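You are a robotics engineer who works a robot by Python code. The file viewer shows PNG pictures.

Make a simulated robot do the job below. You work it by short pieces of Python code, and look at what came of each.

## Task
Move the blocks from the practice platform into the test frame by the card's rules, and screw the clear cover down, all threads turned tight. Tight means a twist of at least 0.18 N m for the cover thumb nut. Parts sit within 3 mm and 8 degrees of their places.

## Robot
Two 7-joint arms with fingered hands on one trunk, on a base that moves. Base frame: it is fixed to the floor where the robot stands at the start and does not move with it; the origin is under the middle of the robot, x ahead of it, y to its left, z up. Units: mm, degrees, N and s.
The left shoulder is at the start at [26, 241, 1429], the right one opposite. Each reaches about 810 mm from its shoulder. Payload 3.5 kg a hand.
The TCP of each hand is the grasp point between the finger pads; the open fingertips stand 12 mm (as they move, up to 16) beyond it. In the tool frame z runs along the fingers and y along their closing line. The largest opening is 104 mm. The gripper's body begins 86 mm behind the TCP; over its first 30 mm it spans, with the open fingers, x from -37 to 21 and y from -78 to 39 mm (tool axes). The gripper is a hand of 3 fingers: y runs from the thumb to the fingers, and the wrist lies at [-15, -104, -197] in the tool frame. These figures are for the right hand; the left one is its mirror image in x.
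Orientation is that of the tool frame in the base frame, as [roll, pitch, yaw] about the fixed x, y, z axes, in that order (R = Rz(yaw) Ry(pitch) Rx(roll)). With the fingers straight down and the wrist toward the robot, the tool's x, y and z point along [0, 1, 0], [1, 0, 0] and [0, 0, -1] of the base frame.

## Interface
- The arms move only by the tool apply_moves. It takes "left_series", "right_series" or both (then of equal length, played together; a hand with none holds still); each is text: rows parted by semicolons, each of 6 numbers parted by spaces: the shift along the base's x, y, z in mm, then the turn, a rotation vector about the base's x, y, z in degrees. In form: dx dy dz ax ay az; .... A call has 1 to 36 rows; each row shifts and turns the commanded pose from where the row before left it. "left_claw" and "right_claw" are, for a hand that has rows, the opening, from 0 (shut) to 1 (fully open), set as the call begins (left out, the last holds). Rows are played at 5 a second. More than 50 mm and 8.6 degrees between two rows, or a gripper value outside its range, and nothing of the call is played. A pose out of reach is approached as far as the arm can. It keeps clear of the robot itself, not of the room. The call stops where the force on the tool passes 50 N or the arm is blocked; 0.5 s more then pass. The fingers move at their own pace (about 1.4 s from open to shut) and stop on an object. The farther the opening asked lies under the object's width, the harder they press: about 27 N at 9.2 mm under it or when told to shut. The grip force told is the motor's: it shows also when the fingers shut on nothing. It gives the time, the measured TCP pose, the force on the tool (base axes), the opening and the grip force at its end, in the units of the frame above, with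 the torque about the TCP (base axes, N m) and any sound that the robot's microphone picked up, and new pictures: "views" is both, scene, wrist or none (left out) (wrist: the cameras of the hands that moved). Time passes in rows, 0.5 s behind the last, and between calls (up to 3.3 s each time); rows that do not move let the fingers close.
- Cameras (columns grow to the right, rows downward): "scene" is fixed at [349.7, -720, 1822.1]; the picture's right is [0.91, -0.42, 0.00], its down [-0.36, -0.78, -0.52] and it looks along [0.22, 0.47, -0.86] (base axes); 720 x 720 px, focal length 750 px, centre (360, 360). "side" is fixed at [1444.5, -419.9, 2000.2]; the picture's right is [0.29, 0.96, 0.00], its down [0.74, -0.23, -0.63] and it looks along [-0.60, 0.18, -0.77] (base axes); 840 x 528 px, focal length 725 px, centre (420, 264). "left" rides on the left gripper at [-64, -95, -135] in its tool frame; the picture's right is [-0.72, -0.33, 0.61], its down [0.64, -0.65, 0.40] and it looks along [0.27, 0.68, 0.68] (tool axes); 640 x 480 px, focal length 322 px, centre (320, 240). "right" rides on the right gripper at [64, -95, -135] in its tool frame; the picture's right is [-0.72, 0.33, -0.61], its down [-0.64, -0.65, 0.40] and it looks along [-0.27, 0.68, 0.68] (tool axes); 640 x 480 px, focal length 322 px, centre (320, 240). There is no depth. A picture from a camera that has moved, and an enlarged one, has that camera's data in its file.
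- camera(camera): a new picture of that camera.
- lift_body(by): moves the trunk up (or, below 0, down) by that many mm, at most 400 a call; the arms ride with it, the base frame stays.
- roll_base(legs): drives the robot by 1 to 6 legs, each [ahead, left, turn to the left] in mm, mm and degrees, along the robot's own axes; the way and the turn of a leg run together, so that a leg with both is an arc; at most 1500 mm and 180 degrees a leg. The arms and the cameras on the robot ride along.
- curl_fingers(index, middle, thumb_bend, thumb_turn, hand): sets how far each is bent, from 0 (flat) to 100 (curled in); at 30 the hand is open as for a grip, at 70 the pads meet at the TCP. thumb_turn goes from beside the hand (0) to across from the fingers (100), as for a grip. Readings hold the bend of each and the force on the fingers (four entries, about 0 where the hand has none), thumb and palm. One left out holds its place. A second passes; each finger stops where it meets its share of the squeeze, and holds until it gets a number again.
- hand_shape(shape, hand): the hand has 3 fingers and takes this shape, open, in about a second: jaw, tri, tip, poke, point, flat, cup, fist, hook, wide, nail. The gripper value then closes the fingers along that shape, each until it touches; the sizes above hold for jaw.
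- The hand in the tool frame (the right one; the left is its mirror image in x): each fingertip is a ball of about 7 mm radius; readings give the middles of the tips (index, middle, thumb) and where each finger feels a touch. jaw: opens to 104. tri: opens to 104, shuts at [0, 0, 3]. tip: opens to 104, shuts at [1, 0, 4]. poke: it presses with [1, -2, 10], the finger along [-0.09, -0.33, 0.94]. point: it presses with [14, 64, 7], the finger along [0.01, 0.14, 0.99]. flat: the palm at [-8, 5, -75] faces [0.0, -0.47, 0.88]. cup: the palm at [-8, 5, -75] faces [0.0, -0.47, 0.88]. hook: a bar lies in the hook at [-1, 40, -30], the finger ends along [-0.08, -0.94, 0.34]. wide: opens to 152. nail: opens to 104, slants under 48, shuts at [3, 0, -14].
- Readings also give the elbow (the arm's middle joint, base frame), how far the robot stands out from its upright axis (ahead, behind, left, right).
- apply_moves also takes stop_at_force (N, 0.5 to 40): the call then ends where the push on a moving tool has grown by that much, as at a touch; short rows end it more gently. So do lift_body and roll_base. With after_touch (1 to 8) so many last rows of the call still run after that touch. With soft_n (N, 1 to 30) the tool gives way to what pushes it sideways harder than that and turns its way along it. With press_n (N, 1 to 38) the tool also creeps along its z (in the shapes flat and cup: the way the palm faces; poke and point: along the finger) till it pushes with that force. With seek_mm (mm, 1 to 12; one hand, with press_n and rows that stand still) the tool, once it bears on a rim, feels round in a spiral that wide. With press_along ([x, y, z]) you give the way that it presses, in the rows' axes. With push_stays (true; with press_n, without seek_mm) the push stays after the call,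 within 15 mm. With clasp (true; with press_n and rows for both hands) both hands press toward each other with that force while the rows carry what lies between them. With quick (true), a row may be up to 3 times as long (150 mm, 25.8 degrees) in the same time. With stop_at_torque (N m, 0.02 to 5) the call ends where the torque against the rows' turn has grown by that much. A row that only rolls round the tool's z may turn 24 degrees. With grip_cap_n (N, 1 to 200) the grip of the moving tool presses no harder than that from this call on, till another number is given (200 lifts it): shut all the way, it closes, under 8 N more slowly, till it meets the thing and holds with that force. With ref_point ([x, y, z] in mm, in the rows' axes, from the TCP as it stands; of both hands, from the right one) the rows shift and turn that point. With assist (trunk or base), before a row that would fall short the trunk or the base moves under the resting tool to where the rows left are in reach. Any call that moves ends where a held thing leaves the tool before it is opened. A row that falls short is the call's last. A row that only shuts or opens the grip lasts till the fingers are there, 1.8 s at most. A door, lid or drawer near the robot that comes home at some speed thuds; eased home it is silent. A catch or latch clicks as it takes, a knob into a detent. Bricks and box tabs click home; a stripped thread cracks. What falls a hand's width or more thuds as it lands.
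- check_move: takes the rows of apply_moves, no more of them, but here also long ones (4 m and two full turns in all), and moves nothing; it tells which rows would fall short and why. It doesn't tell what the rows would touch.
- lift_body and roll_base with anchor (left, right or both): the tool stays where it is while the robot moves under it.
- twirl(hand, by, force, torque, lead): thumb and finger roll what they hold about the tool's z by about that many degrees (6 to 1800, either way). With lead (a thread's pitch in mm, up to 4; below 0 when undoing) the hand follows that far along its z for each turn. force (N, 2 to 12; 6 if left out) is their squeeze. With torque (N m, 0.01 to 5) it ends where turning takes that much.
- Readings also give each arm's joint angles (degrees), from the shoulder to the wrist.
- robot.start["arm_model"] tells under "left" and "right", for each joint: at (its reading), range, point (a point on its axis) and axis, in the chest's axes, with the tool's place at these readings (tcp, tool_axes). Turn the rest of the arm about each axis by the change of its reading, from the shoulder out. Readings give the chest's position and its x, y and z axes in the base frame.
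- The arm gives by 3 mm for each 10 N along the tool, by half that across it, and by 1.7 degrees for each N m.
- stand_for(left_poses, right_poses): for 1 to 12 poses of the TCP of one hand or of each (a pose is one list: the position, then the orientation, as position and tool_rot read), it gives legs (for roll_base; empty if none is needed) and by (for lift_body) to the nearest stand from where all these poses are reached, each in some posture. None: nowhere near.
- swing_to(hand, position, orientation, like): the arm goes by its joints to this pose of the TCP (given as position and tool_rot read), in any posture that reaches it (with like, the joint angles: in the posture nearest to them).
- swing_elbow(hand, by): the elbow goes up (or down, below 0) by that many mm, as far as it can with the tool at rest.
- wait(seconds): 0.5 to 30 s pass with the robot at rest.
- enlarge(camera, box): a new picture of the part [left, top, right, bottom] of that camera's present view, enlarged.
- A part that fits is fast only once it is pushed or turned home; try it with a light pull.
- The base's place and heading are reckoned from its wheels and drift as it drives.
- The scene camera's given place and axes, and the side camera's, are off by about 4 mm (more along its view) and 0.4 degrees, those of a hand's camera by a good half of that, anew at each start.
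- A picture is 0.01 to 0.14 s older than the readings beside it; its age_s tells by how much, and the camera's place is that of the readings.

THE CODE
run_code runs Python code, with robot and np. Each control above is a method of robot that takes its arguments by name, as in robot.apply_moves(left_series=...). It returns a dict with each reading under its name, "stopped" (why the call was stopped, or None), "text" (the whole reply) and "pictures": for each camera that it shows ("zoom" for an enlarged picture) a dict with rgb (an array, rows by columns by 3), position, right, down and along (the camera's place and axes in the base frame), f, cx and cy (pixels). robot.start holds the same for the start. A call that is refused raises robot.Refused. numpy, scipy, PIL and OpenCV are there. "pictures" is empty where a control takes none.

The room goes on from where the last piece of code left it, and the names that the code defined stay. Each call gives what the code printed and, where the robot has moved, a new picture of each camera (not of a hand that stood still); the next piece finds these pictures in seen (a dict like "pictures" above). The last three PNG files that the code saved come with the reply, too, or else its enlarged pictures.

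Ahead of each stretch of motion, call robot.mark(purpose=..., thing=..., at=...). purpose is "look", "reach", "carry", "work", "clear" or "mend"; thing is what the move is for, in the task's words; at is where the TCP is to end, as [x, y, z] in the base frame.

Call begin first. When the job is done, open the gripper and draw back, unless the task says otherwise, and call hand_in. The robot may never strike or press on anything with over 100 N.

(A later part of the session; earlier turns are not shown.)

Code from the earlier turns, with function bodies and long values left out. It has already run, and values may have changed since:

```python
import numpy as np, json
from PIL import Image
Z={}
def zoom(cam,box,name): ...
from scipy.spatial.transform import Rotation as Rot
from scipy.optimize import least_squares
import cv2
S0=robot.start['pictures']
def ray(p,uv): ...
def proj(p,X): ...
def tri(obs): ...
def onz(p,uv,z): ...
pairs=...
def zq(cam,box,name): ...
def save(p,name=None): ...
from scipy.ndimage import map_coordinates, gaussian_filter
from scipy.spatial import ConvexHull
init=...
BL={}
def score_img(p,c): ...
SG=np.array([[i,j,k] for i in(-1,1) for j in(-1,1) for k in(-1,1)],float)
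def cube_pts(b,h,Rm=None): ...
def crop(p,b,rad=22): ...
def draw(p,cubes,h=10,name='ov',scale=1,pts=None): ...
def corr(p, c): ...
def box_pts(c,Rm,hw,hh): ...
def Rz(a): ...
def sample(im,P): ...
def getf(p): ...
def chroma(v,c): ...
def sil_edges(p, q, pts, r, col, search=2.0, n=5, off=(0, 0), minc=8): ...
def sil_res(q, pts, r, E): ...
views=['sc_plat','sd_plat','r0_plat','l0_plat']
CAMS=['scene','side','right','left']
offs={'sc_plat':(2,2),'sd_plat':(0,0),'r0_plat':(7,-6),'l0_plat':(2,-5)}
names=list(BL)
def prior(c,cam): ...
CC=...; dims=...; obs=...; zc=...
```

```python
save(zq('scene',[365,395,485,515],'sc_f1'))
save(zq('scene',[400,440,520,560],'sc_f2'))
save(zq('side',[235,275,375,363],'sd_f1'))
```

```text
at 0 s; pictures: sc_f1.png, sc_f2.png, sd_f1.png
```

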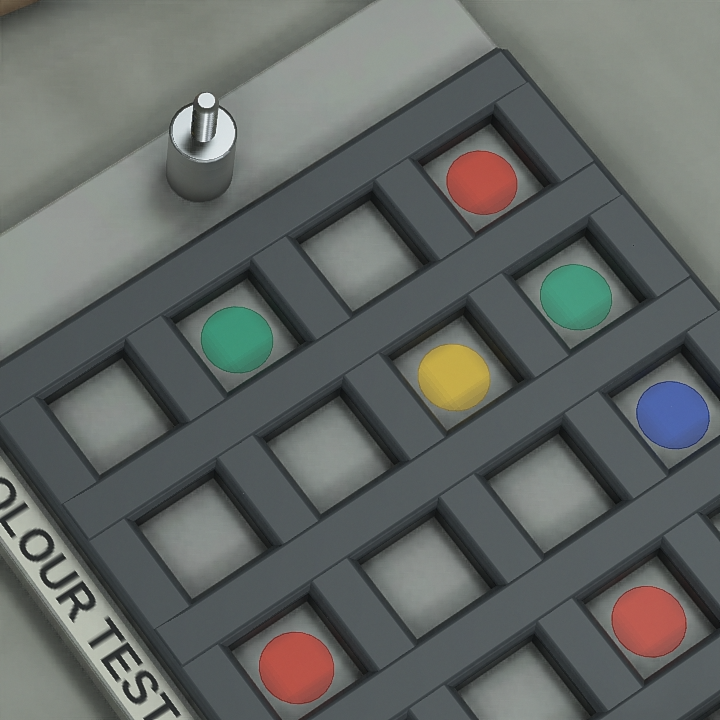

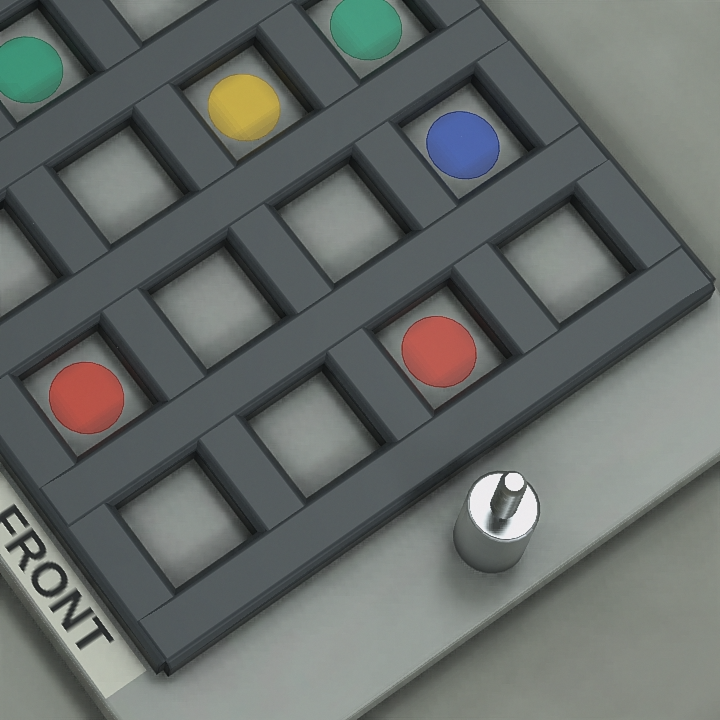

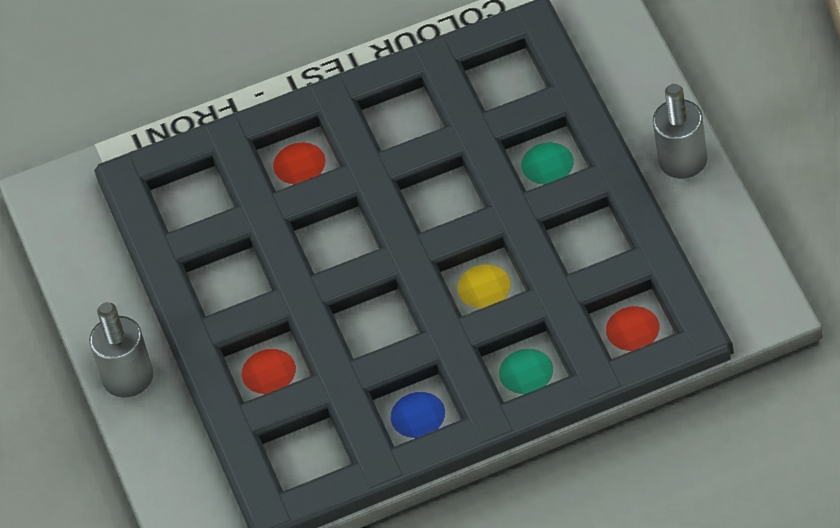

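```python
DOTS={(0,0):'R',(0,1):'G',(0,2):'B',(1,1):'Y',(1,3):'R',(2,0):'G',(3,2):'R'}
# frame: cx,cy,yaw,pitch,zfloor(dot),ztop,half pocket
FR=np.array([615.,-404.,9.5,36.2,859.,865.,11.5])
def pocket(FR,i,j,z=None):
    return np.r_[FR[:2]+(Rz(FR[2])@np.array([(1.5-i)*FR[3],(1.5-j)*FR[3],0]))[:2],FR[4] if z is None else z]
def find_dot(p,q,X,col,rad=8.6,off=(0,0)):
    # fit circle centre in the plane z: returns pixel of the centre
    im=getf(p);H,W=im.shape[:2]; X=np.array(X,float); off=np.array(off,float)
    for it in range(3):
        pts=[]
        for a in np.arange(0,360,12):
            s=np.arange(3,13,0.05); P=proj(q,X+np.outer(s,[np.cos(np.radians(a)),np.sin(np.radians(a)),0]))+off
            if P.min()<2 or P[:,0].max()>W-2 or P[:,1].max()>H-2: continue
            ch=chroma(sample(im,P),col); hi=np.median(ch[:20]); lo=np.median(ch[-20:])
            if hi-lo<15: continue
            idx=np.where(ch<(hi+lo)/2)[0]
            if len(idx)==0: continue
            pts.append(X[:2]+s[idx[0]]*np.array([np.cos(np.radians(a)),np.sin(np.radians(a))]))
        if len(pts)<16: return None
        pts=np.array(pts)
        f=least_squares(lambda x:np.linalg.norm(pts-x[:2],axis=1)-x[2],np.r_[X[:2],rad],loss='cauchy',f_scale=.15)
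        X[:2]=f.x[:2]
    return proj(q,X)+off,f.x[2],np.median(np.abs(f.fun))
for v in ['sc_frame','sd_frame','sd_f1','r0_frame','l0_frame']:
    p=Z[v];q=corr(p,CC[p['cam']])
    for (i,j),c in DOTS.items():
        X=pocket(FR,i,j); r=find_dot(p,q,X,c)
        if r: print(v,i,j,onz(q,r[0],FR[4])-X,round(r[1],2),round(r[2],2))
```

```text
sc_frame 0 0 [0.67 0.12 0.  ] 8.27 0.03
sc_frame 0 1 [0.67 0.34 0.  ] 8.21 0.03
sc_frame 0 2 [0.69 0.53 0.  ] 8.22 0.03
sc_frame 1 1 [0.83 0.31 0.  ] 8.27 0.03
sc_frame 1 3 [0.8  0.67 0.  ] 8.28 0.03
sc_frame 2 0 [1.08 0.19 0.  ] 8.18 0.03
sc_frame 3 2 [1.22 0.52 0.  ] 8.27 0.02
sd_frame 0 0 [-0.2 -0.2  0. ] 8.22 0.07
sd_frame 0 1 [-0.3   0.02  0.  ] 8.1 0.04
sd_frame 0 2 [-0.29  0.18  0.  ] 8.16 0.06
sd_frame 1 1 [-0.08  0.    0.  ] 8.18 0.03
sd_frame 1 3 [-0.09  0.39  0.  ] 8.24 0.04
sd_frame 2 0 [ 0.12 -0.12  0.  ] 8.09 0.05
sd_frame 3 2 [0.28 0.24 0.  ] 8.2 0.05
sd_f1 0 0 [-0.14 -0.21  0.  ] 8.27 0.03
sd_f1 0 1 [-0.2   0.01  0.  ] 8.17 0.03
sd_f1 0 2 [-0.23  0.19  0.  ] 8.23 0.02
sd_f1 1 1 [0.   0.01 0.  ] 8.23 0.03
sd_f1 1 3 [-0.05  0.38  0.  ] 8.27 0.03
sd_f1 2 0 [ 0.19 -0.12  0.  ] 8.15 0.04
sd_f1 3 2 [0.34 0.25 0.  ] 8.26 0.04
r0_frame 0 0 [ 1.43 -0.1   0.  ] 8.08 0.04
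r0_frame 0 1 [1.4  0.06 0.  ] 7.89 0.06
r0_frame 1 1 [1.47 0.1  0.  ] 8.1 0.05
r0_frame 2 0 [ 1.71 -0.06  0.  ] 7.95 0.05
r0_frame 3 2 [1.69 0.37 0.  ] 8.19 0.04
l0_frame 0 0 [ 1.49 -0.8   0.  ] 8.29 0.06
l0_frame 0 1 [ 1.56 -0.71  0.  ] 8.2 0.05
l0_frame 0 2 [ 1.61 -0.59  0.  ] 8.27 0.03
l0_frame 1 1 [ 2.   -0.78  0.  ] 7.96 0.08
at 0 s; pictures: none, as the robot has not moved
```

```python
DOBS=[]
for v in ['sc_frame','sd_f1','r0_frame','l0_frame']:
    p=Z[v];q=corr(p,CC[p['cam']])
    for (i,j),c in DOTS.items():
        r=find_dot(p,q,pocket(FR,i,j),c)
        if r: DOBS.append((v,i,j,r[0]))
BOBS=obs
def rob(r): return np.sign(r)*np.sqrt(2*(np.sqrt(1+r*r)-1))
def ptres(q,X,uv):
    d=(X-q['position'])@q['along']; return (proj(q,X)-uv)*d/q['f']
def fun(x):
    cc={c:x[6*i:6*i+6] for i,c in enumerate(CAMS)}; d=x[24:27]; z=x[27]; fr=x[28:33]; B=x[33:].reshape(-1,3)
    Q={v:corr(Z[v],cc[Z[v]['cam']]) for v in set(o[0] for o in BOBS+DOBS)}
    P={k:box_pts(np.r_[B[i,:2],z],Rz(B[i,2]),d[0]-d[2],d[1]-d[2]) for i,k in enumerate(names)}
    r=rob(np.concatenate([sil_res(Q[v],P[k],d[2],E) for v,k,E in BOBS])/0.3)
    r2=rob(np.concatenate([ptres(Q[v],pocket(fr,i,j),uv) for v,i,j,uv in DOBS])/0.08)
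    return np.concatenate([r,r2]+[prior(cc[c],c) for c in CAMS])
x0=np.concatenate([CC[c] for c in CAMS]+[dims,[zc],FR[:5]]+[BL[k][[0,1,3]] for k in names])
s=least_squares(fun,x0,max_nfev=20); x=s.x
CC={c:x[6*i:6*i+6] for i,c in enumerate(CAMS)}; dims=x[24:27]; zc=x[27]; FR[:5]=x[28:33]
for i,k in enumerate(names): BL[k]=np.array([x[33+3*i],x[34+3*i],zc,x[35+3*i]])
cov=np.linalg.inv(s.jac.T@s.jac); print(np.sqrt(np.diag(cov))[24:36])
print(CC,dims,zc,FR); print(s.fun[-24-2*len(DOBS):-24]*.08)
import matplotlib; matplotlib.use('Agg'); import matplotlib.pyplot as plt
fig,ax=plt.subplots(2,2,figsize=(12,8))
for a,v in enumerate(['sc_f2','sd_f1']):
    p=Z[v];q=corr(p,CC[p['cam']]); im=np.asarray(p['rgb']).astype(float)
    for b in (0,1):
        for (i,j) in [(1,2),(2,1),(2,2),(2,3)]:
            s_=np.arange(-20,20,.05); e=Rz(FR[2])[:,b]; e2=Rz(FR[2])[:,1-b]
            pr=np.mean([sample(im,proj(q,pocket(FR,i,j)+np.outer(s_,e)+t*e2)).mean(1) for t in np.linspace(-3,3,7)],0)
            ax[a,b].plot(s_,pr)
        d=pocket(FR,2,2)-q['position']; ax[a,b].set_title(f'{v} axis{b} slope {d@e/-d[2]:.3f}'); ax[a,b].set_xticks(np.arange(-20,21,2)); ax[a,b].grid()
plt.tight_layout(); plt.savefig('prof.png')
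```

```text
[0.03 0.05 0.1  1.49 1.19 1.05 0.07 0.08 1.53 1.1  0.96 0.44]
{'scene': array([-0.16, -5.64, -0.38, -0.23,  0.05, -0.09]), 'side': array([-2.22, -0.02,  3.  ,  0.05, -0.1 ,  0.02]), 'right': array([-2.1 ,  0.58,  0.1 , -0.16,  0.33, -0.06]), 'left': array([ 0.5 , -2.16, -1.27, -0.2 ,  0.  , -0.23])} [10.41 10.52  1.67] 884.0111615409418 [ 615.53 -403.91    9.55   35.99  859.41  865.     11.5 ]
[ 0.04 -0.04  0.03  0.01 -0.01  0.04  0.02 -0.04 -0.01 -0.03  0.01  0.   -0.03 -0.03  0.05 -0.02  0.02  0.02  0.01  0.02  0.02 -0.01 -0.   -0.01 -0.    0.01
 -0.02 -0.01  0.    0.02 -0.02  0.02  0.02 -0.01  0.02  0.04  0.06 -0.01 -0.01 -0.03 -0.    0.    0.01  0.01  0.17  0.13]
Traceback (most recent call last):
  File "code11", line 25, in <module>
    import matplotlib; matplotlib.use('Agg'); import matplotlib.pyplot as plt
    ^^^^^^^^^^^^^^^^^
ModuleNotFoundError: No module named 'matplotlib'
at 0 s; pictures: none, as the robot has not moved
```

```python
can=np.full((800,1240,3),255,np.uint8)
for a,v in enumerate(['sc_f2','sd_f1']):
    p=Z[v];q=corr(p,CC[p['cam']]); im=np.asarray(p['rgb']).astype(float)
    for b in (0,1):
        ox,oy=310+b*620,390+a*400
        for t in range(-20,21,2):
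            cv2.line(can,(ox+t*15,oy),(ox+t*15,oy-360),(220,220,220)); cv2.putText(can,str(t),(ox+t*15-8,oy+8),0,.35,(0,0,0))
        for n,(i,j) in enumerate([(1,2),(2,1),(2,2),(2,3)]):
            s_=np.arange(-20,20,.05); e=Rz(FR[2])[:,b]; e2=Rz(FR[2])[:,1-b]
            pr=np.mean([sample(im,proj(q,pocket(FR,i,j)+np.outer(s_,e)+t*e2)).mean(1) for t in np.linspace(-3,3,7)],0)
            cv2.polylines(can,[np.c_[ox+s_*15,oy-pr*2.2].astype(np.int32)],False,[(255,0,0),(0,160,0),(0,0,255),(0,0,0)][n])
        d=pocket(FR,2,2)-q['position']; cv2.putText(can,f'{v} axis{b} slope {d@e/-d[2]:.3f}',(ox-250,oy-365),0,.6,(0,0,0))
Image.fromarray(can).save('prof.png')
Qs={k:corr(Z[k],CC[Z[k]['cam']]) for k in Z}
for k,(a,ua,b,ub) in pairs.items():
    print(k,*tri([(Qs[a],ua),(Qs[b],ub)]))
sc0=corr(S0['scene'],CC['scene']);sd0=corr(S0['side'],CC['side'])
for k,a,b in [('tabFL',(70,146),(632,135)),('tabFR',(388,709),(171,276)),('tabBL',(351,39),(805,324)),('cardTL',(502,105),(555,304)),('cardTR',(719,319),(287,401))]:
    print(k,*tri([(sc0,a),(sd0,b)]))
print('card foot',onz(Qs['sc_card'],(118,317),849),onz(Qs['sc_card'],(427,705),849))
```

```text
dot00 [ 659.67 -341.63  859.77] [0.1, 0.1]
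dot01 [ 665.71 -377.09  859.79] [0.05, 0.05]
dot02 [ 671.72 -412.67  859.83] [0.05, 0.05]
dot11 [ 630.19 -383.28  859.93] [0.22, 0.22]
dot13 [ 642.17 -454.19  859.78] [0.04, 0.04]
dot20 [ 588.66 -353.71  859.92] [0.05, 0.05]
dot32 [ 565.28 -430.58  859.95] [0.13, 0.13]
studL [ 600.15 -311.09  896.15] [0.27, 0.27]
studR [ 631.35 -496.39  896.3 ] [0.15, 0.15]
postL [ 599.52 -311.42  881.82] [0.09, 0.09]
postR [ 631.09 -496.73  882.28] [0.0, 0.0]
baseFL [ 507.27 -313.38  857.49] [0.61, 0.61]
baseFR [ 544.47 -524.43  858.42] [0.13, 0.13]
baseBR [ 711.92 -496.08  857.9 ] [0.02, 0.02]
baseBL [ 676.13 -284.98  857.04] [0.25, 0.25]
gridFL [ 525.95 -339.85  864.43] [0.26, 0.26]
gridFR [ 552.16 -493.65  864.77] [0.18, 0.18]
gridBR [ 704.93 -467.48  865.15] [0.21, 0.21]
gridBL [ 679.54 -314.26  865.13] [0.09, 0.09]
nut1 [ 650.43 -577.89  864.8 ] [0.14, 0.14]
nut2 [ 857.01 -546.53  864.87] [0.19, 0.19]
knob [480.16 235.47 872.15] [0.12, 0.12]
holeLb [470.38 328.97 849.55] [0.04, 0.04]
holeRb [490.44 141.95 849.64] [0.01, 0.01]
plat1 [431.9  -57.22 872.51] [0.25, 0.25]
plat2 [ 431.4  -240.29  872.55] [0.22, 0.22]
plat3 [ 664.07 -241.05  873.16] [0.26, 0.26]
plat4 [665.54 -58.08 873.16] [0.05, 0.05]
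tabFL [306.85 454.13 845.44] [1.16, 1.16]
tabFR [ 425.52 -638.67  849.92] [0.3, 0.3]
tabBL [900.16 512.88 848.8 ] [0.08, 0.08]
cardTL [ 882.73  -38.85 1113.16] [0.81, 0.81]
cardTR [ 926.79 -453.96 1113.69] [1.85, 1.85]
card foot [734.4  -55.06 849.  ] [ 780.95 -471.2   849.  ]
at 0 s; pictures: prof.png
```

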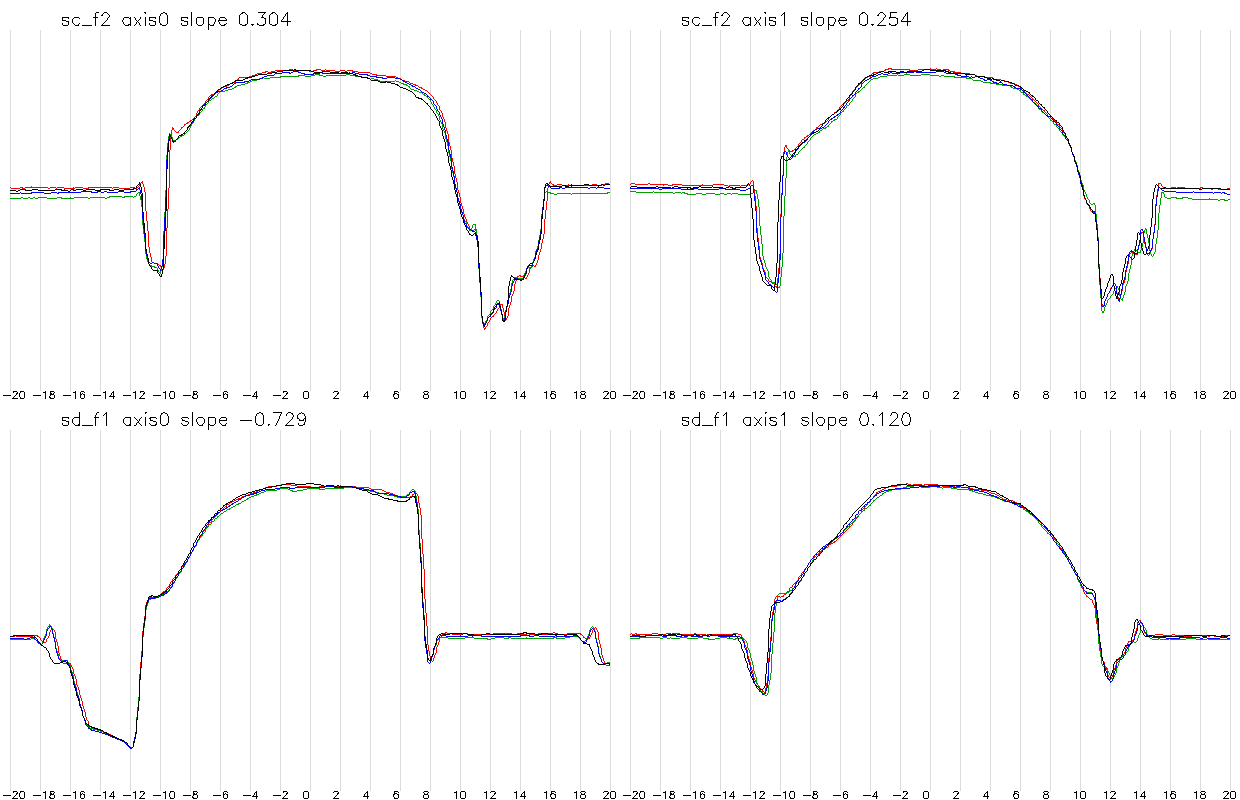

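```python
AM=robot.start['arm_model']
def fk(hand,qd):
    m=AM[hand]; R=np.eye(3); t=np.zeros(3); pts=[]
    for i in range(7):
        a=np.array(m['axis'][i]);a/=np.linalg.norm(a); p=np.array(m['point'][i])
        pts.append(R@p+t)
        Ri=Rot.from_rotvec(a*np.radians(qd[i]-m['at'][i])).as_matrix()
        t=t+R@(p-Ri@p); R=R@Ri
    return R@np.array(m['tcp'])+t, R@np.array(m['tool_axes']).T, np.array(pts)
def Rtool(yaw): return Rot.from_euler('xyz',[180,0,90+yaw],degrees=True).as_matrix()
def ik(hand,P,Rm,q0=None):
    m=AM[hand]; rg=np.array(m['range']); mid=rg.mean(1); hw=(rg[:,1]-rg[:,0])/2
    q0=np.array(m['at'] if q0 is None else q0,float)
    def f(q):
        p,R,_=fk(hand,q)
        return np.r_[(p-P),Rot.from_matrix(R@Rm.T).as_rotvec()*200,((q-mid)/hw)**2*0.5]
    s=least_squares(f,np.clip(q0,rg[:,0]+1,rg[:,1]-1),bounds=(rg[:,0],rg[:,1]),max_nfev=40)
    return s.x,np.linalg.norm(s.fun[:6]),np.min(np.minimum(s.x-rg[:,0],rg[:,1]-s.x))
print(fk('right',AM['right']['at'])[:2])
tg=[('left',(469,-84,890),-35),('left',(469,-84,890),11),('left',(481,-215,890),35),('left',(481,-215,930),-55),('left',(640,-78,890),15),('left',(640,-78,890),-75),
    ('left',(678,-448,876),9.5),('left',(678,-448,876),-80),('left',(571,-466,876),9.5),('left',(571,-466,876),-80),('left',(480,235,865),6),('left',(615,-404,900),9.5),
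    ('right',(857,-546,857),0),('right',(650,-578,857),0),('right',(600,-311,900),20),('right',(631,-496,900),0)]
import time
for bx,by,dz in [(150,-250,-150),(190,-280,-150),(190,-280,-220)]:
    t0=time.time(); print('stand',bx,by,dz)
    ch=np.array([5.9+bx,by,1430+dz])
    for h,P,yw in tg:
        q,e,mg=ik(h,np.array(P)-ch,Rtool(yw))
        print('  ',h,P,yw,np.round(q),round(e,1),round(mg),np.round(fk(h,q)[2][3]+ch))
L=[list(P)+[180,0,90+yw] for h,P,yw in tg if h=='left' and yw>-60]; Rr=[list(P)+[180,0,90+yw] for h,P,yw in tg if h=='right']
print(robot.stand_for(left_poses=L,right_poses=Rr)['text'])
```

```text
(array([ 338.3, -321.4, -327. ]), array([[-0.  ,  1.  ,  0.02],
       [ 1.  ,  0.  , -0.  ],
       [-0.  ,  0.02, -1.  ]]))
stand 150 -250 -150
   left (469, -84, 890) -35 [ -3.  40. -28. 132.  27. -68.  11.] 0.0 12 [ 189.  175. 1040.]
   left (469, -84, 890) 11 [  0.  29. -41. 134. -10. -94.  58.] 0.0 10 [ 198.  122. 1008.]
   left (481, -215, 890) 35 [   3.   -8.  -48.  110.  -42. -107.   67.] 0.0 8 [211. -70. 985.]
   left (481, -215, 930) -55 [ 19.  23. -45. 125.  32. -81.   4.] 0.0 19 [ 288.   91. 1017.]
   left (640, -78, 890) 15 [ 20.  12. -27. 100.  -5. -85.  42.] 0.0 30 [ 300.   40. 1008.]
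   left (640, -78, 890) -75 [ 36.  26. -32.  76.  68. -76. -56.] 0.0 39 [ 361.  109. 1071.]
   left (678, -448, 876) 9.5 [ 61. -23. -90.  39.  24. -61.  88.] 48.7 0 [ 409. -154. 1151.]
   left (678, -448, 876) -80 [ 66. -23. -90.  18. 103. -38. -53.] 39.4 0 [ 419. -154. 1170.]
   left (571, -466, 876) 9.5 [ 54. -23. -90.  56.  17. -78.  95.] 32.2 0 [ 391. -154. 1123.]
   left (571, -466, 876) -80 [ 56. -20. -75.  40.  67. -48. -29.] 0.0 3 [ 407. -139. 1133.]
   left (480, 235, 865) 6 [-18.  26.  32. 109.  40. -68. -14.] 0.0 35 [ 118.  135. 1020.]
   left (615, -404, 900) 9.5 [ 59. -22. -86.  50.  20. -81.  88.] 0.0 1 [ 407. -150. 1143.]
   right (857, -546, 857) 0 [ 62.   9. -28.  11.  32. -30.  -4.] 33.2 9 [ 454. -523. 1163.]
   right (650, -578, 857) 0 [ 17.  36. -21.  92.  27. -60.  20.] 0.0 52 [ 274. -661. 1049.]
   right (600, -311, 900) 20 [ 40.  26. -63. 105.  21. -73.  46.] 0.0 39 [ 365. -601. 1071.]
   right (631, -496, 900) 0 [ 20.  35. -29. 106.  20. -74.  35.] 0.0 38 [ 289. -650. 1048.]
stand 190 -280 -150
   left (469, -84, 890) -35 [-21.  29.  -7. 138.  30. -72.  -8.] 0.0 6 [ 145.  102. 1022.]
   left (469, -84, 890) 11 [-10.  36. -37. 141. -11. -90.  59.] 0.0 3 [ 193.  124. 1026.]
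   left (481, -215, 890) 35 [  -3.   -1.  -51.  120.  -42. -109.   68.] 0.0 6 [220. -66. 978.]
   left (481, -215, 930) -55 [ 11.  30. -42. 135.  31. -81.   4.] 0.0 9 [ 289.   92. 1017.]
   left (640, -78, 890) 15 [ 11.  16. -23. 111.  -4. -86.  40.] 0.0 29 [300.  33. 998.]
   left (640, -78, 890) -75 [ 25.  27. -19.  87.  64. -83. -57.] 0.0 32 [ 358.   89. 1045.]
   left (678, -448, 876) 9.5 [ 59. -23. -90.  43.  23. -71.  89.] 16.8 0 [ 445. -184. 1145.]
   left (678, -448, 876) -80 [ 66. -23. -90.  17. 105. -44. -55.] 3.9 0 [ 458. -184. 1170.]
   left (571, -466, 876) 9.5 [ 50. -23. -90.  61.  14. -89.  96.] 7.0 0 [ 421. -184. 1110.]
   left (571, -466, 876) -80 [ 45. -10. -67.  65.  48. -58. -19.] 0.0 13 [ 429. -117. 1079.]
   left (480, 235, 865) 6 [-23.  25.  40. 108.  47. -67. -21.] 0.0 36 [ 132.  105. 1027.]
   left (615, -404, 900) 9.5 [ 39. -16. -66.  72.  -7. -93.  75.] 0.0 7 [ 401. -150. 1067.]
   right (857, -546, 857) 0 [ 63.   8. -46.  12.  46. -34.   1.] 0.7 10 [ 494. -542. 1162.]
   right (650, -578, 857) 0 [ 10.  37. -21. 103.  22. -64.  28.] 0.0 41 [ 285. -695. 1042.]
   right (600, -311, 900) 20 [ 30.  20. -57. 110.  12. -81.  42.] 0.0 34 [ 374. -599. 1033.]
   right (631, -496, 900) 0 [ 15.  34. -31. 115.  15. -78.  40.] 0.0 29 [ 309. -676. 1037.]
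stand 190 -280 -220
   left (469, -84, 890) -35 [ -9.  44. -11. 144.  41. -78.   9.] 14.4 0 [209. 165. 987.]
   left (469, -84, 890) 11 [  10.   34.  -43.  144.    1. -112.   61.] 31.5 0 [281. 115. 958.]
   left (481, -215, 890) 35 [  -7.  -15.  -46.  128.  -57. -110.   47.] 0.0 5 [ 199. -136.  923.]
   left (481, -215, 930) -55 [  13.   16.  -30.  141.   33. -103.   -1.] 0.0 3 [304.  27. 928.]
   left (640, -78, 890) 15 [  17.   13.  -20.  119.   -3. -100.   34.] 0.0 15 [327.  18. 934.]
   left (640, -78, 890) -75 [ 30.  27. -16.  95.  65. -93. -49.] 0.0 22 [374.  92. 987.]
   left (678, -448, 876) 9.5 [ 69. -23. -90.  49.  32. -79.  88.] 7.3 0 [ 464. -184. 1114.]
   left (678, -448, 876) -80 [ 64. -16. -64.  38.  71. -58. -37.] 0.0 7 [ 476. -147. 1098.]
   left (571, -466, 876) 9.5 [ 61. -23. -90.  69.  25. -97.  99.] 3.5 0 [ 450. -184. 1082.]
   left (571, -466, 876) -80 [ 46. -11. -60.  75.  46. -70. -15.] 0.0 12 [ 437. -119. 1019.]
   left (480, 235, 865) 6 [-18.  25.  47. 117.  47. -83. -18.] 0.0 27 [152. 108. 953.]
   left (615, -404, 900) 9.5 [  56.  -13.  -76.   79.   14. -102.   85.] 0.0 10 [ 458. -135. 1054.]
   right (857, -546, 857) 0 [ 55.  14. -27.  43.  24. -57.   8.] 0.0 37 [ 474. -581. 1063.]
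   right (650, -578, 857) 0 [ 15.  43. -22. 112.  28. -74.  32.] 0.0 32 [ 302. -719.  998.]
   right (600, -311, 900) 20 [ 43.  23. -62. 117.  22. -90.  50.] 0.0 25 [ 423. -613. 1009.]
   right (631, -496, 900) 0 [ 27.  41. -36. 122.  25. -88.  47.] 0.0 22 [ 346. -705. 1007.]
legs: [[75.0, -450.0, 0.0], [0.0, 0.0, 15.0]]
by: -500.0
at 0 s; pictures: scene, side
```

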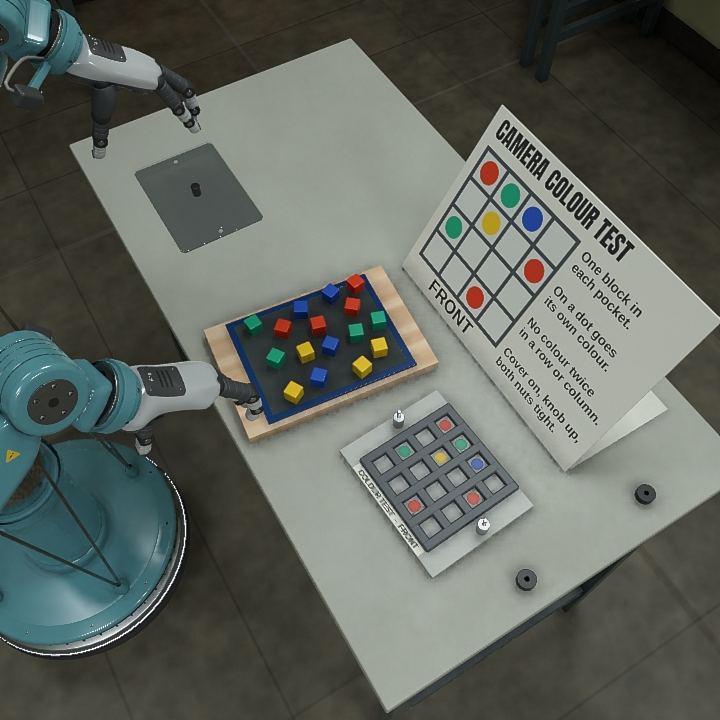

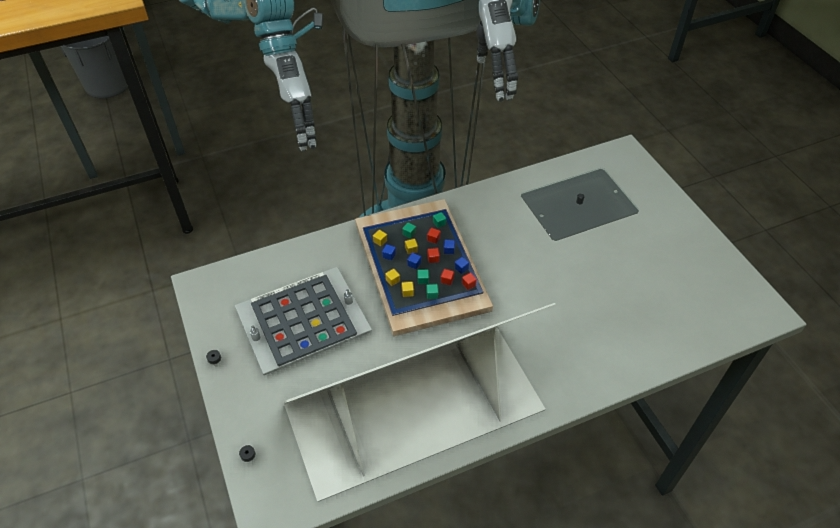

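```python
def table(hand,stand,targets,yaws):
    bx,by,dz=stand; ch=np.array([5.9+bx,by,1430+dz]); print('stand',stand,'yaws',yaws)
    for P in targets:
        row=[];q0=None
        for yw in yaws:
            q,e,mg=ik(hand,np.array(P)-ch,Rtool(yw),q0 if q0 is not None else ([20,35,-25,105,60,-70,-30] ))
            q0=q
            row.append(f'{mg:4.0f}' if e<1 else '   x')
        print('  ',P,' '.join(row))
T=[(469,-84,890),(481,-215,890),(640,-78,890),(624,-198,890),(678,-448,876),(571,-466,876),(553,-360,876),(660,-342,876)]
for st in [(150,-100,-150),(170,-150,-150),(190,-200,-150),(190,-250,-150),(150,-100,-100)]:
    table('right',st,T,[-80,-50,-20,10,40,70,100])
```

```text
stand (150, -100, -150) yaws [-80, -50, -20, 10, 40, 70, 100]
   (469, -84, 890)    x    2   14   22   25   31   42
   (481, -215, 890)    0    8   17   14   16   25   37
   (640, -78, 890)    x   10   22   32   38   37   26
   (624, -198, 890)    0   10   23   38   47   54   44
   (678, -448, 876)   17   29   45   61   60   39    x
   (571, -466, 876)   13   24   32   38   49   52   31
   (553, -360, 876)    7   18   25   26   35   47   42
   (660, -342, 876)   10   22   35   50   60   51   31
stand (170, -150, -150) yaws [-80, -50, -20, 10, 40, 70, 100]
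   (469, -84, 890)    x    x    8   21   29   33   40
   (481, -215, 890)    x    8   16   15   15   23   34
   (640, -78, 890)    x    0   15   25   32   31   22
   (624, -198, 890)    0    8   18   31   43   48   43
   (678, -448, 876)   13   25   39   52   63   48   26
   (571, -466, 876)   10   20   25   29   39   53   38
   (553, -360, 876)    7   16   22   21   28   39   46
   (660, -342, 876)    7   18   31   44   52   55   37
stand (190, -200, -150) yaws [-80, -50, -20, 10, 40, 70, 100]
   (469, -84, 890)    x    x    2   13   24   32   32
   (481, -215, 890)    x    5   15   19   17   22   33
   (640, -78, 890)    x    x    4   16   23   24   15
   (624, -198, 890)    x    3   16   32   43   45   40
   (678, -448, 876)    9   21   34   44   54   52   34
   (571, -466, 876)    7   16   21   22   31   43   44
   (553, -360, 876)    3   12   21   19   23   33   46
   (660, -342, 876)    4   15   28   41   47   58   42
stand (190, -250, -150) yaws [-80, -50, -20, 10, 40, 70, 100]
   (469, -84, 890)    x    x    x   10   18   24   22
   (481, -215, 890)    x    1   11   21   23   28   38
   (640, -78, 890)    x    x    x    6   13   13    x
   (624, -198, 890)    x    7   16   30   37   38   32
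   (678, -448, 876)    7   18   31   44   52   55   37
   (571, -466, 876)    6   15   21   21   28   39   47
   (553, -360, 876)    0   11   19   21   24   33   46
   (660, -342, 876)    0   10   24   41   49   53   45
stand (150, -100, -100) yaws [-80, -50, -20, 10, 40, 70, 100]
   (469, -84, 890)    x    6   17   31   33   38   45
   (481, -215, 890)    5   13   25   22   24   32   44
   (640, -78, 890)    x    6   20   29   35   33   19
   (624, -198, 890)    7   16   31   44   53   51   42
   (678, -448, 876)   26   38   51   62   56   10    x
   (571, -466, 876)   19   33   40   45   57   54   32
   (553, -360, 876)   15   27   33   34   43   55   44
   (660, -342, 876)   19   29   40   54   61   54    x
at 0 s; pictures: none, as the robot has not moved
```

```python
robot.mark(purpose="reach",thing="blocks on the practice platform",at=[508,-472,946])
r=robot.roll_base(legs=[[170,-150,0]])
print(r['stopped'],r['robot x, y, heading'],r['right_position'],r['left_position'],r['stands out'])
if r['stopped'] is None:
    r=robot.lift_body(by=-140)
    print(r['stopped'],r['right_position'],r['left_position'])
    r=robot.hand_shape(shape='tip',hand='right')
    print(r['text'])
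```

```text
None [165.5, -154.9, 0.1] [505.8, -478.2, 1097.3] [575.3, -126.0, 1179.7] [485.0, 240.0, 299.0, 515.0]
None [506.0, -478.2, 957.1] [576.3, -126.3, 1039.8]
time: 6.1
left_position: [576.9, -126.7, 1038.9]
left_tool_rot: [-180.0, 0.0, 89.8]
left_force: [-1.0, -0.2, -0.2]
left_ft_torque: [0.01, -0.06, -0.09]
left_gripper_width: 103.7
left_finger_force: 0.2
left_shape: jaw
left_bend: [30.0, 30.0, 30.0, 97.0]
left_finger forces: [0.1, 0.0, 0.0, 0.0, 0.1, 0.0]
left_fingertips: [[-6.1, 57.6, 3.0], [10.9, 58.9, 3.9], [0.2, -59.2, 2.1]]
left_joint angles: [25.8, -9.6, -37.1, 123.1, -18.5, -115.1, 26.7]
left_elbow: [343.7, 15.7, 1023.4]
right_position: [505.1, -478.0, 956.6]
right_tool_rot: [179.9, 0.0, 89.9]
right_force: [0.3, 0.6, -0.4]
right_ft_torque: [0.0, 0.02, 0.01]
right_gripper_width: 97.8
right_finger_force: 0.0
right_shape: tip
right_bend: [31.0, 90.0, 30.0, 97.0]
right_finger forces: [0.0, 0.1, 0.0, 0.0, 0.0, 0.0]
right_fingertips: [[-0.2, 57.7, 2.0], [-8.5, -4.0, -42.2], [0.0, -58.8, 2.5]]
right_joint angles: [-17.5, 41.6, 8.8, 140.6, 28.9, -78.5, 26.7]
right_elbow: [157.2, -601.0, 1072.1]
trunk travel left (down, up): [-383.0, 371.0]
robot x, y, heading: [165.6, -155.0, 0.1]
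stands out: [485.0, 240.0, 301.0, 520.0]
chest position: [192.9, -155.0, 1288.1]
chest axes: [[0.9975, -0.0029, -0.0708], [0.0029, 1.0, 0.0], [0.0708, -0.0002, 0.9975]]
at 6 s; pictures: scene, right, left, side
```

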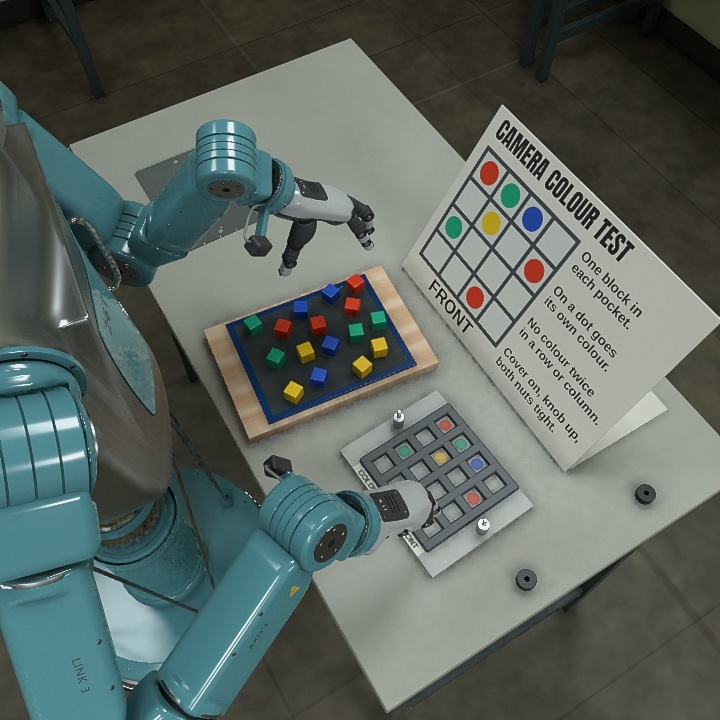

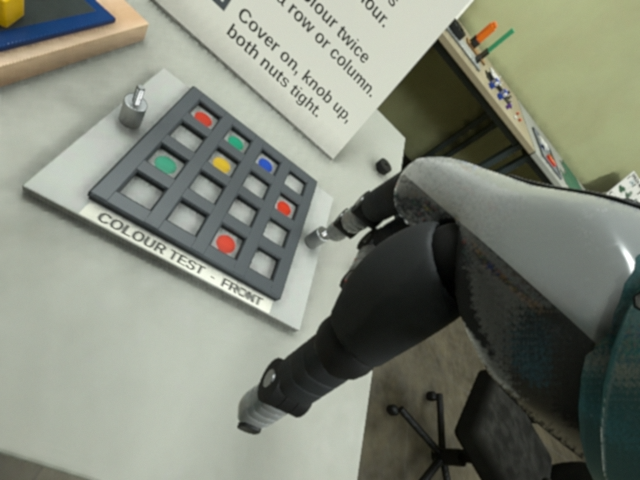

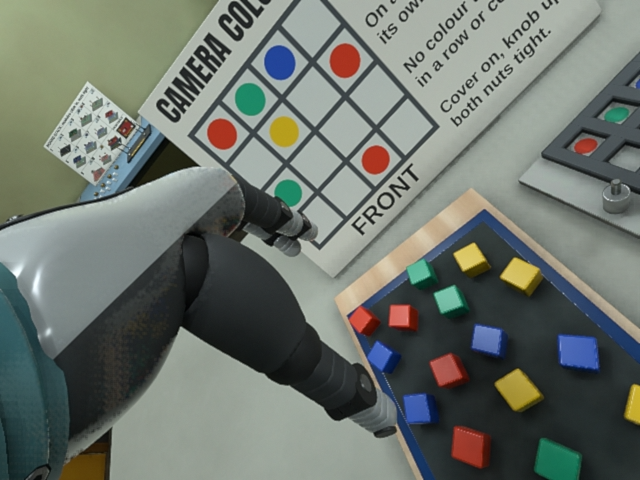

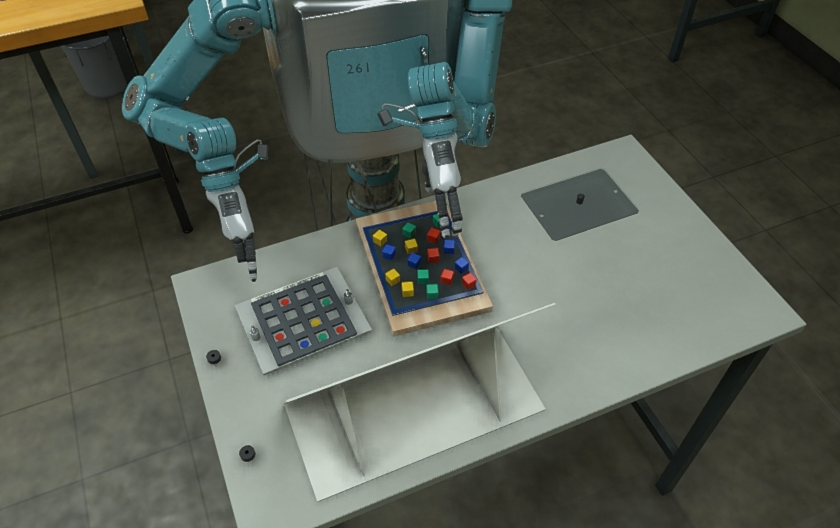

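```python
LAST=r
def zx(cam,X,rad,name):
    # enlarge around a 3D point
    p=robot.camera(camera=cam)['pictures'][cam]
    q=corr(p,CC[cam]); c=proj(q,X); d=(np.array(X)-q['position'])@q['along']; H,W=p['rgb'].shape[:2]
    h=max(rad*q['f']/d,H/12); w=h*W/H
    c[0]=np.clip(c[0],w,W-w); c[1]=np.clip(c[1],h,H-h)
    return zq(cam,[c[0]-w,c[1]-h,c[0]+w,c[1]+h],name)
save(zq('right',[90,75,370,285],'r1_frame'))
zq('left',[330,240,640,472],'l1_plat'); zq('left',[500,80,640,185],'l1_frame')
save(zq('right',[290,180,410,270],'r1_idx'))
save(zq('right',[200,350,320,440],'r1_thumb'))
print(Z['r1_frame']['position'],LAST['right_position'])
```

```text
[ 411.4 -414.6 1091.8] [505.1, -478.0, 956.6]
at 10 s; pictures: r1_frame.png, r1_idx.png, r1_thumb.png
```

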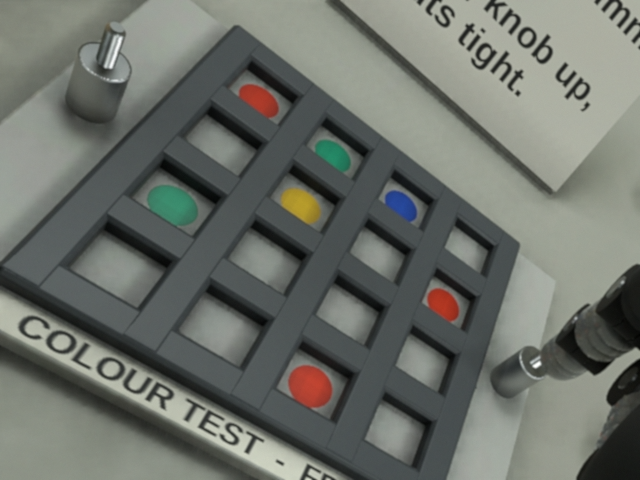

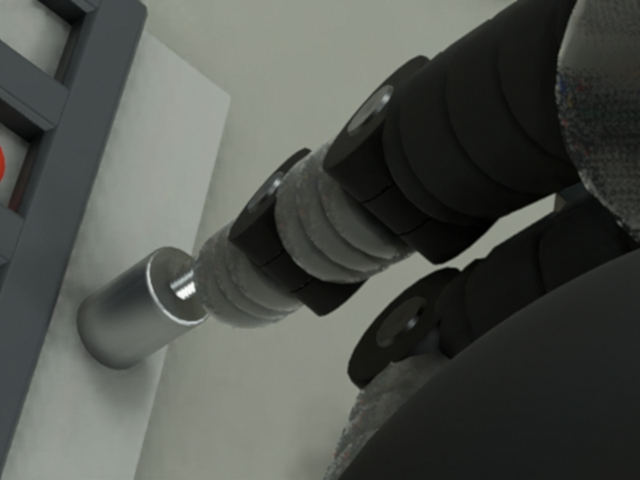

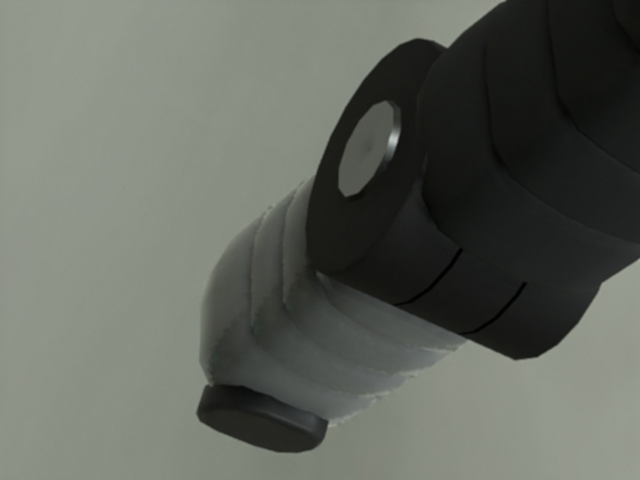

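```python
EP={0:np.zeros(3),1:np.zeros(3)}; CUR=1
for k in Z: Z[k].setdefault('ep',0)
for k in ['r1_frame','l1_plat','l1_frame','r1_idx','r1_thumb']: Z[k]['ep']=1
for k in Z: Z[k].setdefault('shot',None if Z[k]['cam'] in('scene','side') else k[:2])
PN={}
PIV=np.array([600.,-300.,0])
def cam_of(p,CC_=None,EP_=None,PN_=None):
    CC_=CC_ or CC; EP_=EP_ or EP; PN_=PN if PN_ is None else PN_
    c=CC_[p['cam']].copy()
    if p.get('shot') in PN_: c=c+PN_[p['shot']]
    q=corr(p,c); e=EP_[0 if p['cam'] in('scene','side') else p.get('ep',CUR)]
    R_=Rz(e[2]); q['position']=PIV+R_@(q['position']-PIV)+np.r_[e[:2],0]
    for a in('right','down','along'): q[a]=R_@q[a]
    return q
def add_blocks(v,keys,search=2.5,off=(0,0)):
    global BOBS
    p=Z[v];q=cam_of(p); BOBS=[o for o in BOBS if o[0]!=v]
    for k in keys:
        b=BL[k]; pts=box_pts(np.r_[b[:2],zc],Rz(b[3]),dims[0]-dims[2],dims[1]-dims[2])
        E=sil_edges(p,q,pts,dims[2],k[0],search=search,off=off)
        if len(E)>=6: BOBS.append((v,k,E))
def add_dots(v,keys=None):
    global DOBS
    p=Z[v];q=cam_of(p); DOBS=[o for o in DOBS if o[0]!=v]
    for (i,j),c in DOTS.items():
        if keys is not None and (i,j) not in keys: continue
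        r=find_dot(p,q,pocket(FR,i,j),c)
        if r and r[2]<0.15 and abs(r[1]-8.2)<.4: DOBS.append((v,i,j,r[0]))
POBS=[]  # (view, 3D point in the current frame, pixel, sigma)
def BA(verbose=True):
    global CC,EP,PN,dims,zc,FR
    vs=sorted(set(o[0] for o in BOBS+DOBS+POBS)); shots=sorted(set(Z[v]['shot'] for v in vs if Z[v]['shot']))
    eps=[e for e in EP if e!=CUR]
    def unpack(x):
        cc={c:x[6*i:6*i+6] for i,c in enumerate(CAMS)}; n=33+3*len(names)
        ep={CUR:np.zeros(3)}
        for e in eps: ep[e]=x[n:n+3]; n+=3
        pn={}
        for s_ in shots: pn[s_]=x[n:n+6]; n+=6
        return cc,x[24:27],x[27],x[28:33],x[33:33+3*len(names)].reshape(-1,3),ep,pn
    def fun(x):
        cc,d,z,fr,B,ep,pn=unpack(x)
        Q={v:cam_of(Z[v],cc,ep,pn) for v in vs}
        P={k:box_pts(np.r_[B[i,:2],z],Rz(B[i,2]),d[0]-d[2],d[1]-d[2]) for i,k in enumerate(names)}
        r=rob(np.concatenate([sil_res(Q[v],P[k],d[2],E) for v,k,E in BOBS])/0.35)
        r2=rob(np.concatenate([ptres(Q[v],pocket(fr,i,j),uv) for v,i,j,uv in DOBS])/0.08)
        r3=[rob(ptres(Q[v],X,uv)/sg) for v,X,uv,sg in POBS]
        return np.concatenate([r,r2]+r3+[prior(cc[c],c) for c in CAMS]+[ep[e]/np.array([6,6,.6]) for e in eps]+[pn[s_]/np.array([.3,.3,.3,.05,.05,.05]) for s_ in shots])
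    x0=np.concatenate([CC[c] for c in CAMS]+[dims,[zc],FR[:5]]+[BL[k][[0,1,3]] for k in names]+[EP[e] for e in eps]+[PN.get(s_,np.zeros(6)) for s_ in shots])
    s=least_squares(fun,x0,max_nfev=12)
    CC,dims,zc,fr,B,EP,PN=unpack(s.x); FR[:5]=fr
    for i,k in enumerate(names): BL[k]=np.array([B[i,0],B[i,1],zc,B[i,2]])
    if verbose:
        sd=np.sqrt(np.diag(np.linalg.inv(s.jac.T@s.jac)))
        print('med',np.median(np.abs(s.fun)),'dims',dims,'zc',round(zc,2),'FR',FR[:5],'sd',sd[27:36]); print('CC',CC); print('EP',EP); print('PN',PN)
p=Z['r1_frame'];q=cam_of(p)
for (i,j),c in DOTS.items():
    X=pocket(FR,i,j); r_=find_dot(p,q,X,c)
    if r_: print(i,j,onz(q,r_[0],FR[4])-X,round(r_[1],2),round(r_[2],2))
add_dots('r1_frame'); add_dots('l1_frame'); add_blocks('l1_plat',names,search=4)
t0=time.time(); BA(); print(time.time()-t0)
q=cam_of(Z['l1_plat']); draw(q,BL,h=10.3,name='o1')
```

```text
0 0 [ 2.22 -2.99  0.  ] 8.16 0.04
0 1 [ 2.24 -3.08  0.  ] 8.02 0.04
0 2 [ 2.35 -3.25  0.  ] 8.06 0.05
1 1 [ 1.98 -3.08  0.  ] 8.15 0.05
1 3 [ 2.1  -3.37  0.  ] 8.18 0.03
2 0 [ 1.81 -2.99  0.  ] 8.07 0.05
3 2 [ 1.55 -3.16  0.  ] 8.24 0.02
med 0.21796973229810918 dims [10.42 10.56  1.73] zc 883.9 FR [ 616.3  -406.84    9.55   35.99  859.28] sd [1.3  1.11 0.95 0.09 0.07 1.31 1.18 1.07 0.51]
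CC {'scene': array([-0.68, -5.03,  0.09, -0.19,  0.06, -0.09]), 'side': array([-1.48, -0.43,  3.42,  0.04, -0.11,  0.02]), 'right': array([-2.39,  0.65,  0.21, -0.17,  0.24, -0.07]), 'left': array([ 0.04, -1.96, -1.4 , -0.19,  0.04, -0.21])}
EP {1: array([0., 0., 0.]), 0: array([ 1.04, -3.33,  0.  ])}
PN {'l0': array([ 0.12, -0.08,  0.1 , -0.05, -0.02, -0.01]), 'l1': array([-0.12, -0.02, -0.12,  0.02,  0.02, -0.02]), 'r0': array([ 0.07, -0.08, -0.2 ,  0.02,  0.07,  0.02]), 'r1': array([-0.18,  0.11,  0.21, -0.04, -0.04, -0.03])}
22.769416093826294
at 10 s; pictures: o1.png
```

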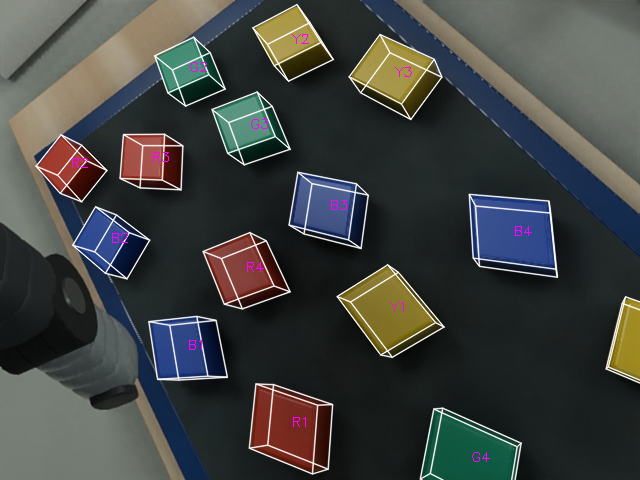

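```python
def pose(r,hand='right'):
    return np.array(r[hand+'_position'],float),Rot.from_euler('xyz',r[hand+'_tool_rot'],degrees=True).as_matrix()
def tips(r,hand='right'):
    P,R_=pose(r,hand); return P+np.array(r[hand+'_fingertips'])@R_.T
def draw_balls(im,q,Xs,rad=7,col=(255,0,255)):
    for X in Xs:
        d=X-q['position']; L=np.linalg.norm(d); d/=L; a=np.cross(d,[0,0,1.]); a/=np.linalg.norm(a); b=np.cross(d,a)
        th=np.radians(np.arange(0,360,15)); uv=proj(q,X+rad*(np.outer(np.cos(th),a)+np.outer(np.sin(th),b)))-.5
        for u in uv: cv2.circle(im,tuple(np.round(u*16).astype(int)),16,col,-1,cv2.LINE_AA,4)
        cv2.circle(im,tuple(np.round((proj(q,X)-.5)*16).astype(int)),24,col,-1,cv2.LINE_AA,4)
    return im
def rgb(p): return np.ascontiguousarray(np.asarray(p['rgb']).astype(np.uint8)).copy()
def bright(im,g=0.7): return (255*(im/255.)**g).astype(np.uint8)
T=tips(LAST)
a=draw_balls(bright(rgb(Z['r1_idx'])),cam_of(Z['r1_idx']),T[[0]]); b=draw_balls(bright(rgb(Z['r1_thumb'])),cam_of(Z['r1_thumb']),T[[2]])
Image.fromarray(np.hstack([a,b])).save('o1.png')
p=zx('side',T[0],20,'tmp'); p['ep']=CUR; Image.fromarray(draw_balls(bright(rgb(p)),cam_of(p),T)).save('o2.png')
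p=zx('scene',T[0],20,'tmp'); Image.fromarray(draw_balls(bright(rgb(p)),cam_of(p),T)).save('o3.png')
```

```text
at 13 s; pictures: o1.png, o2.png, o3.png
```

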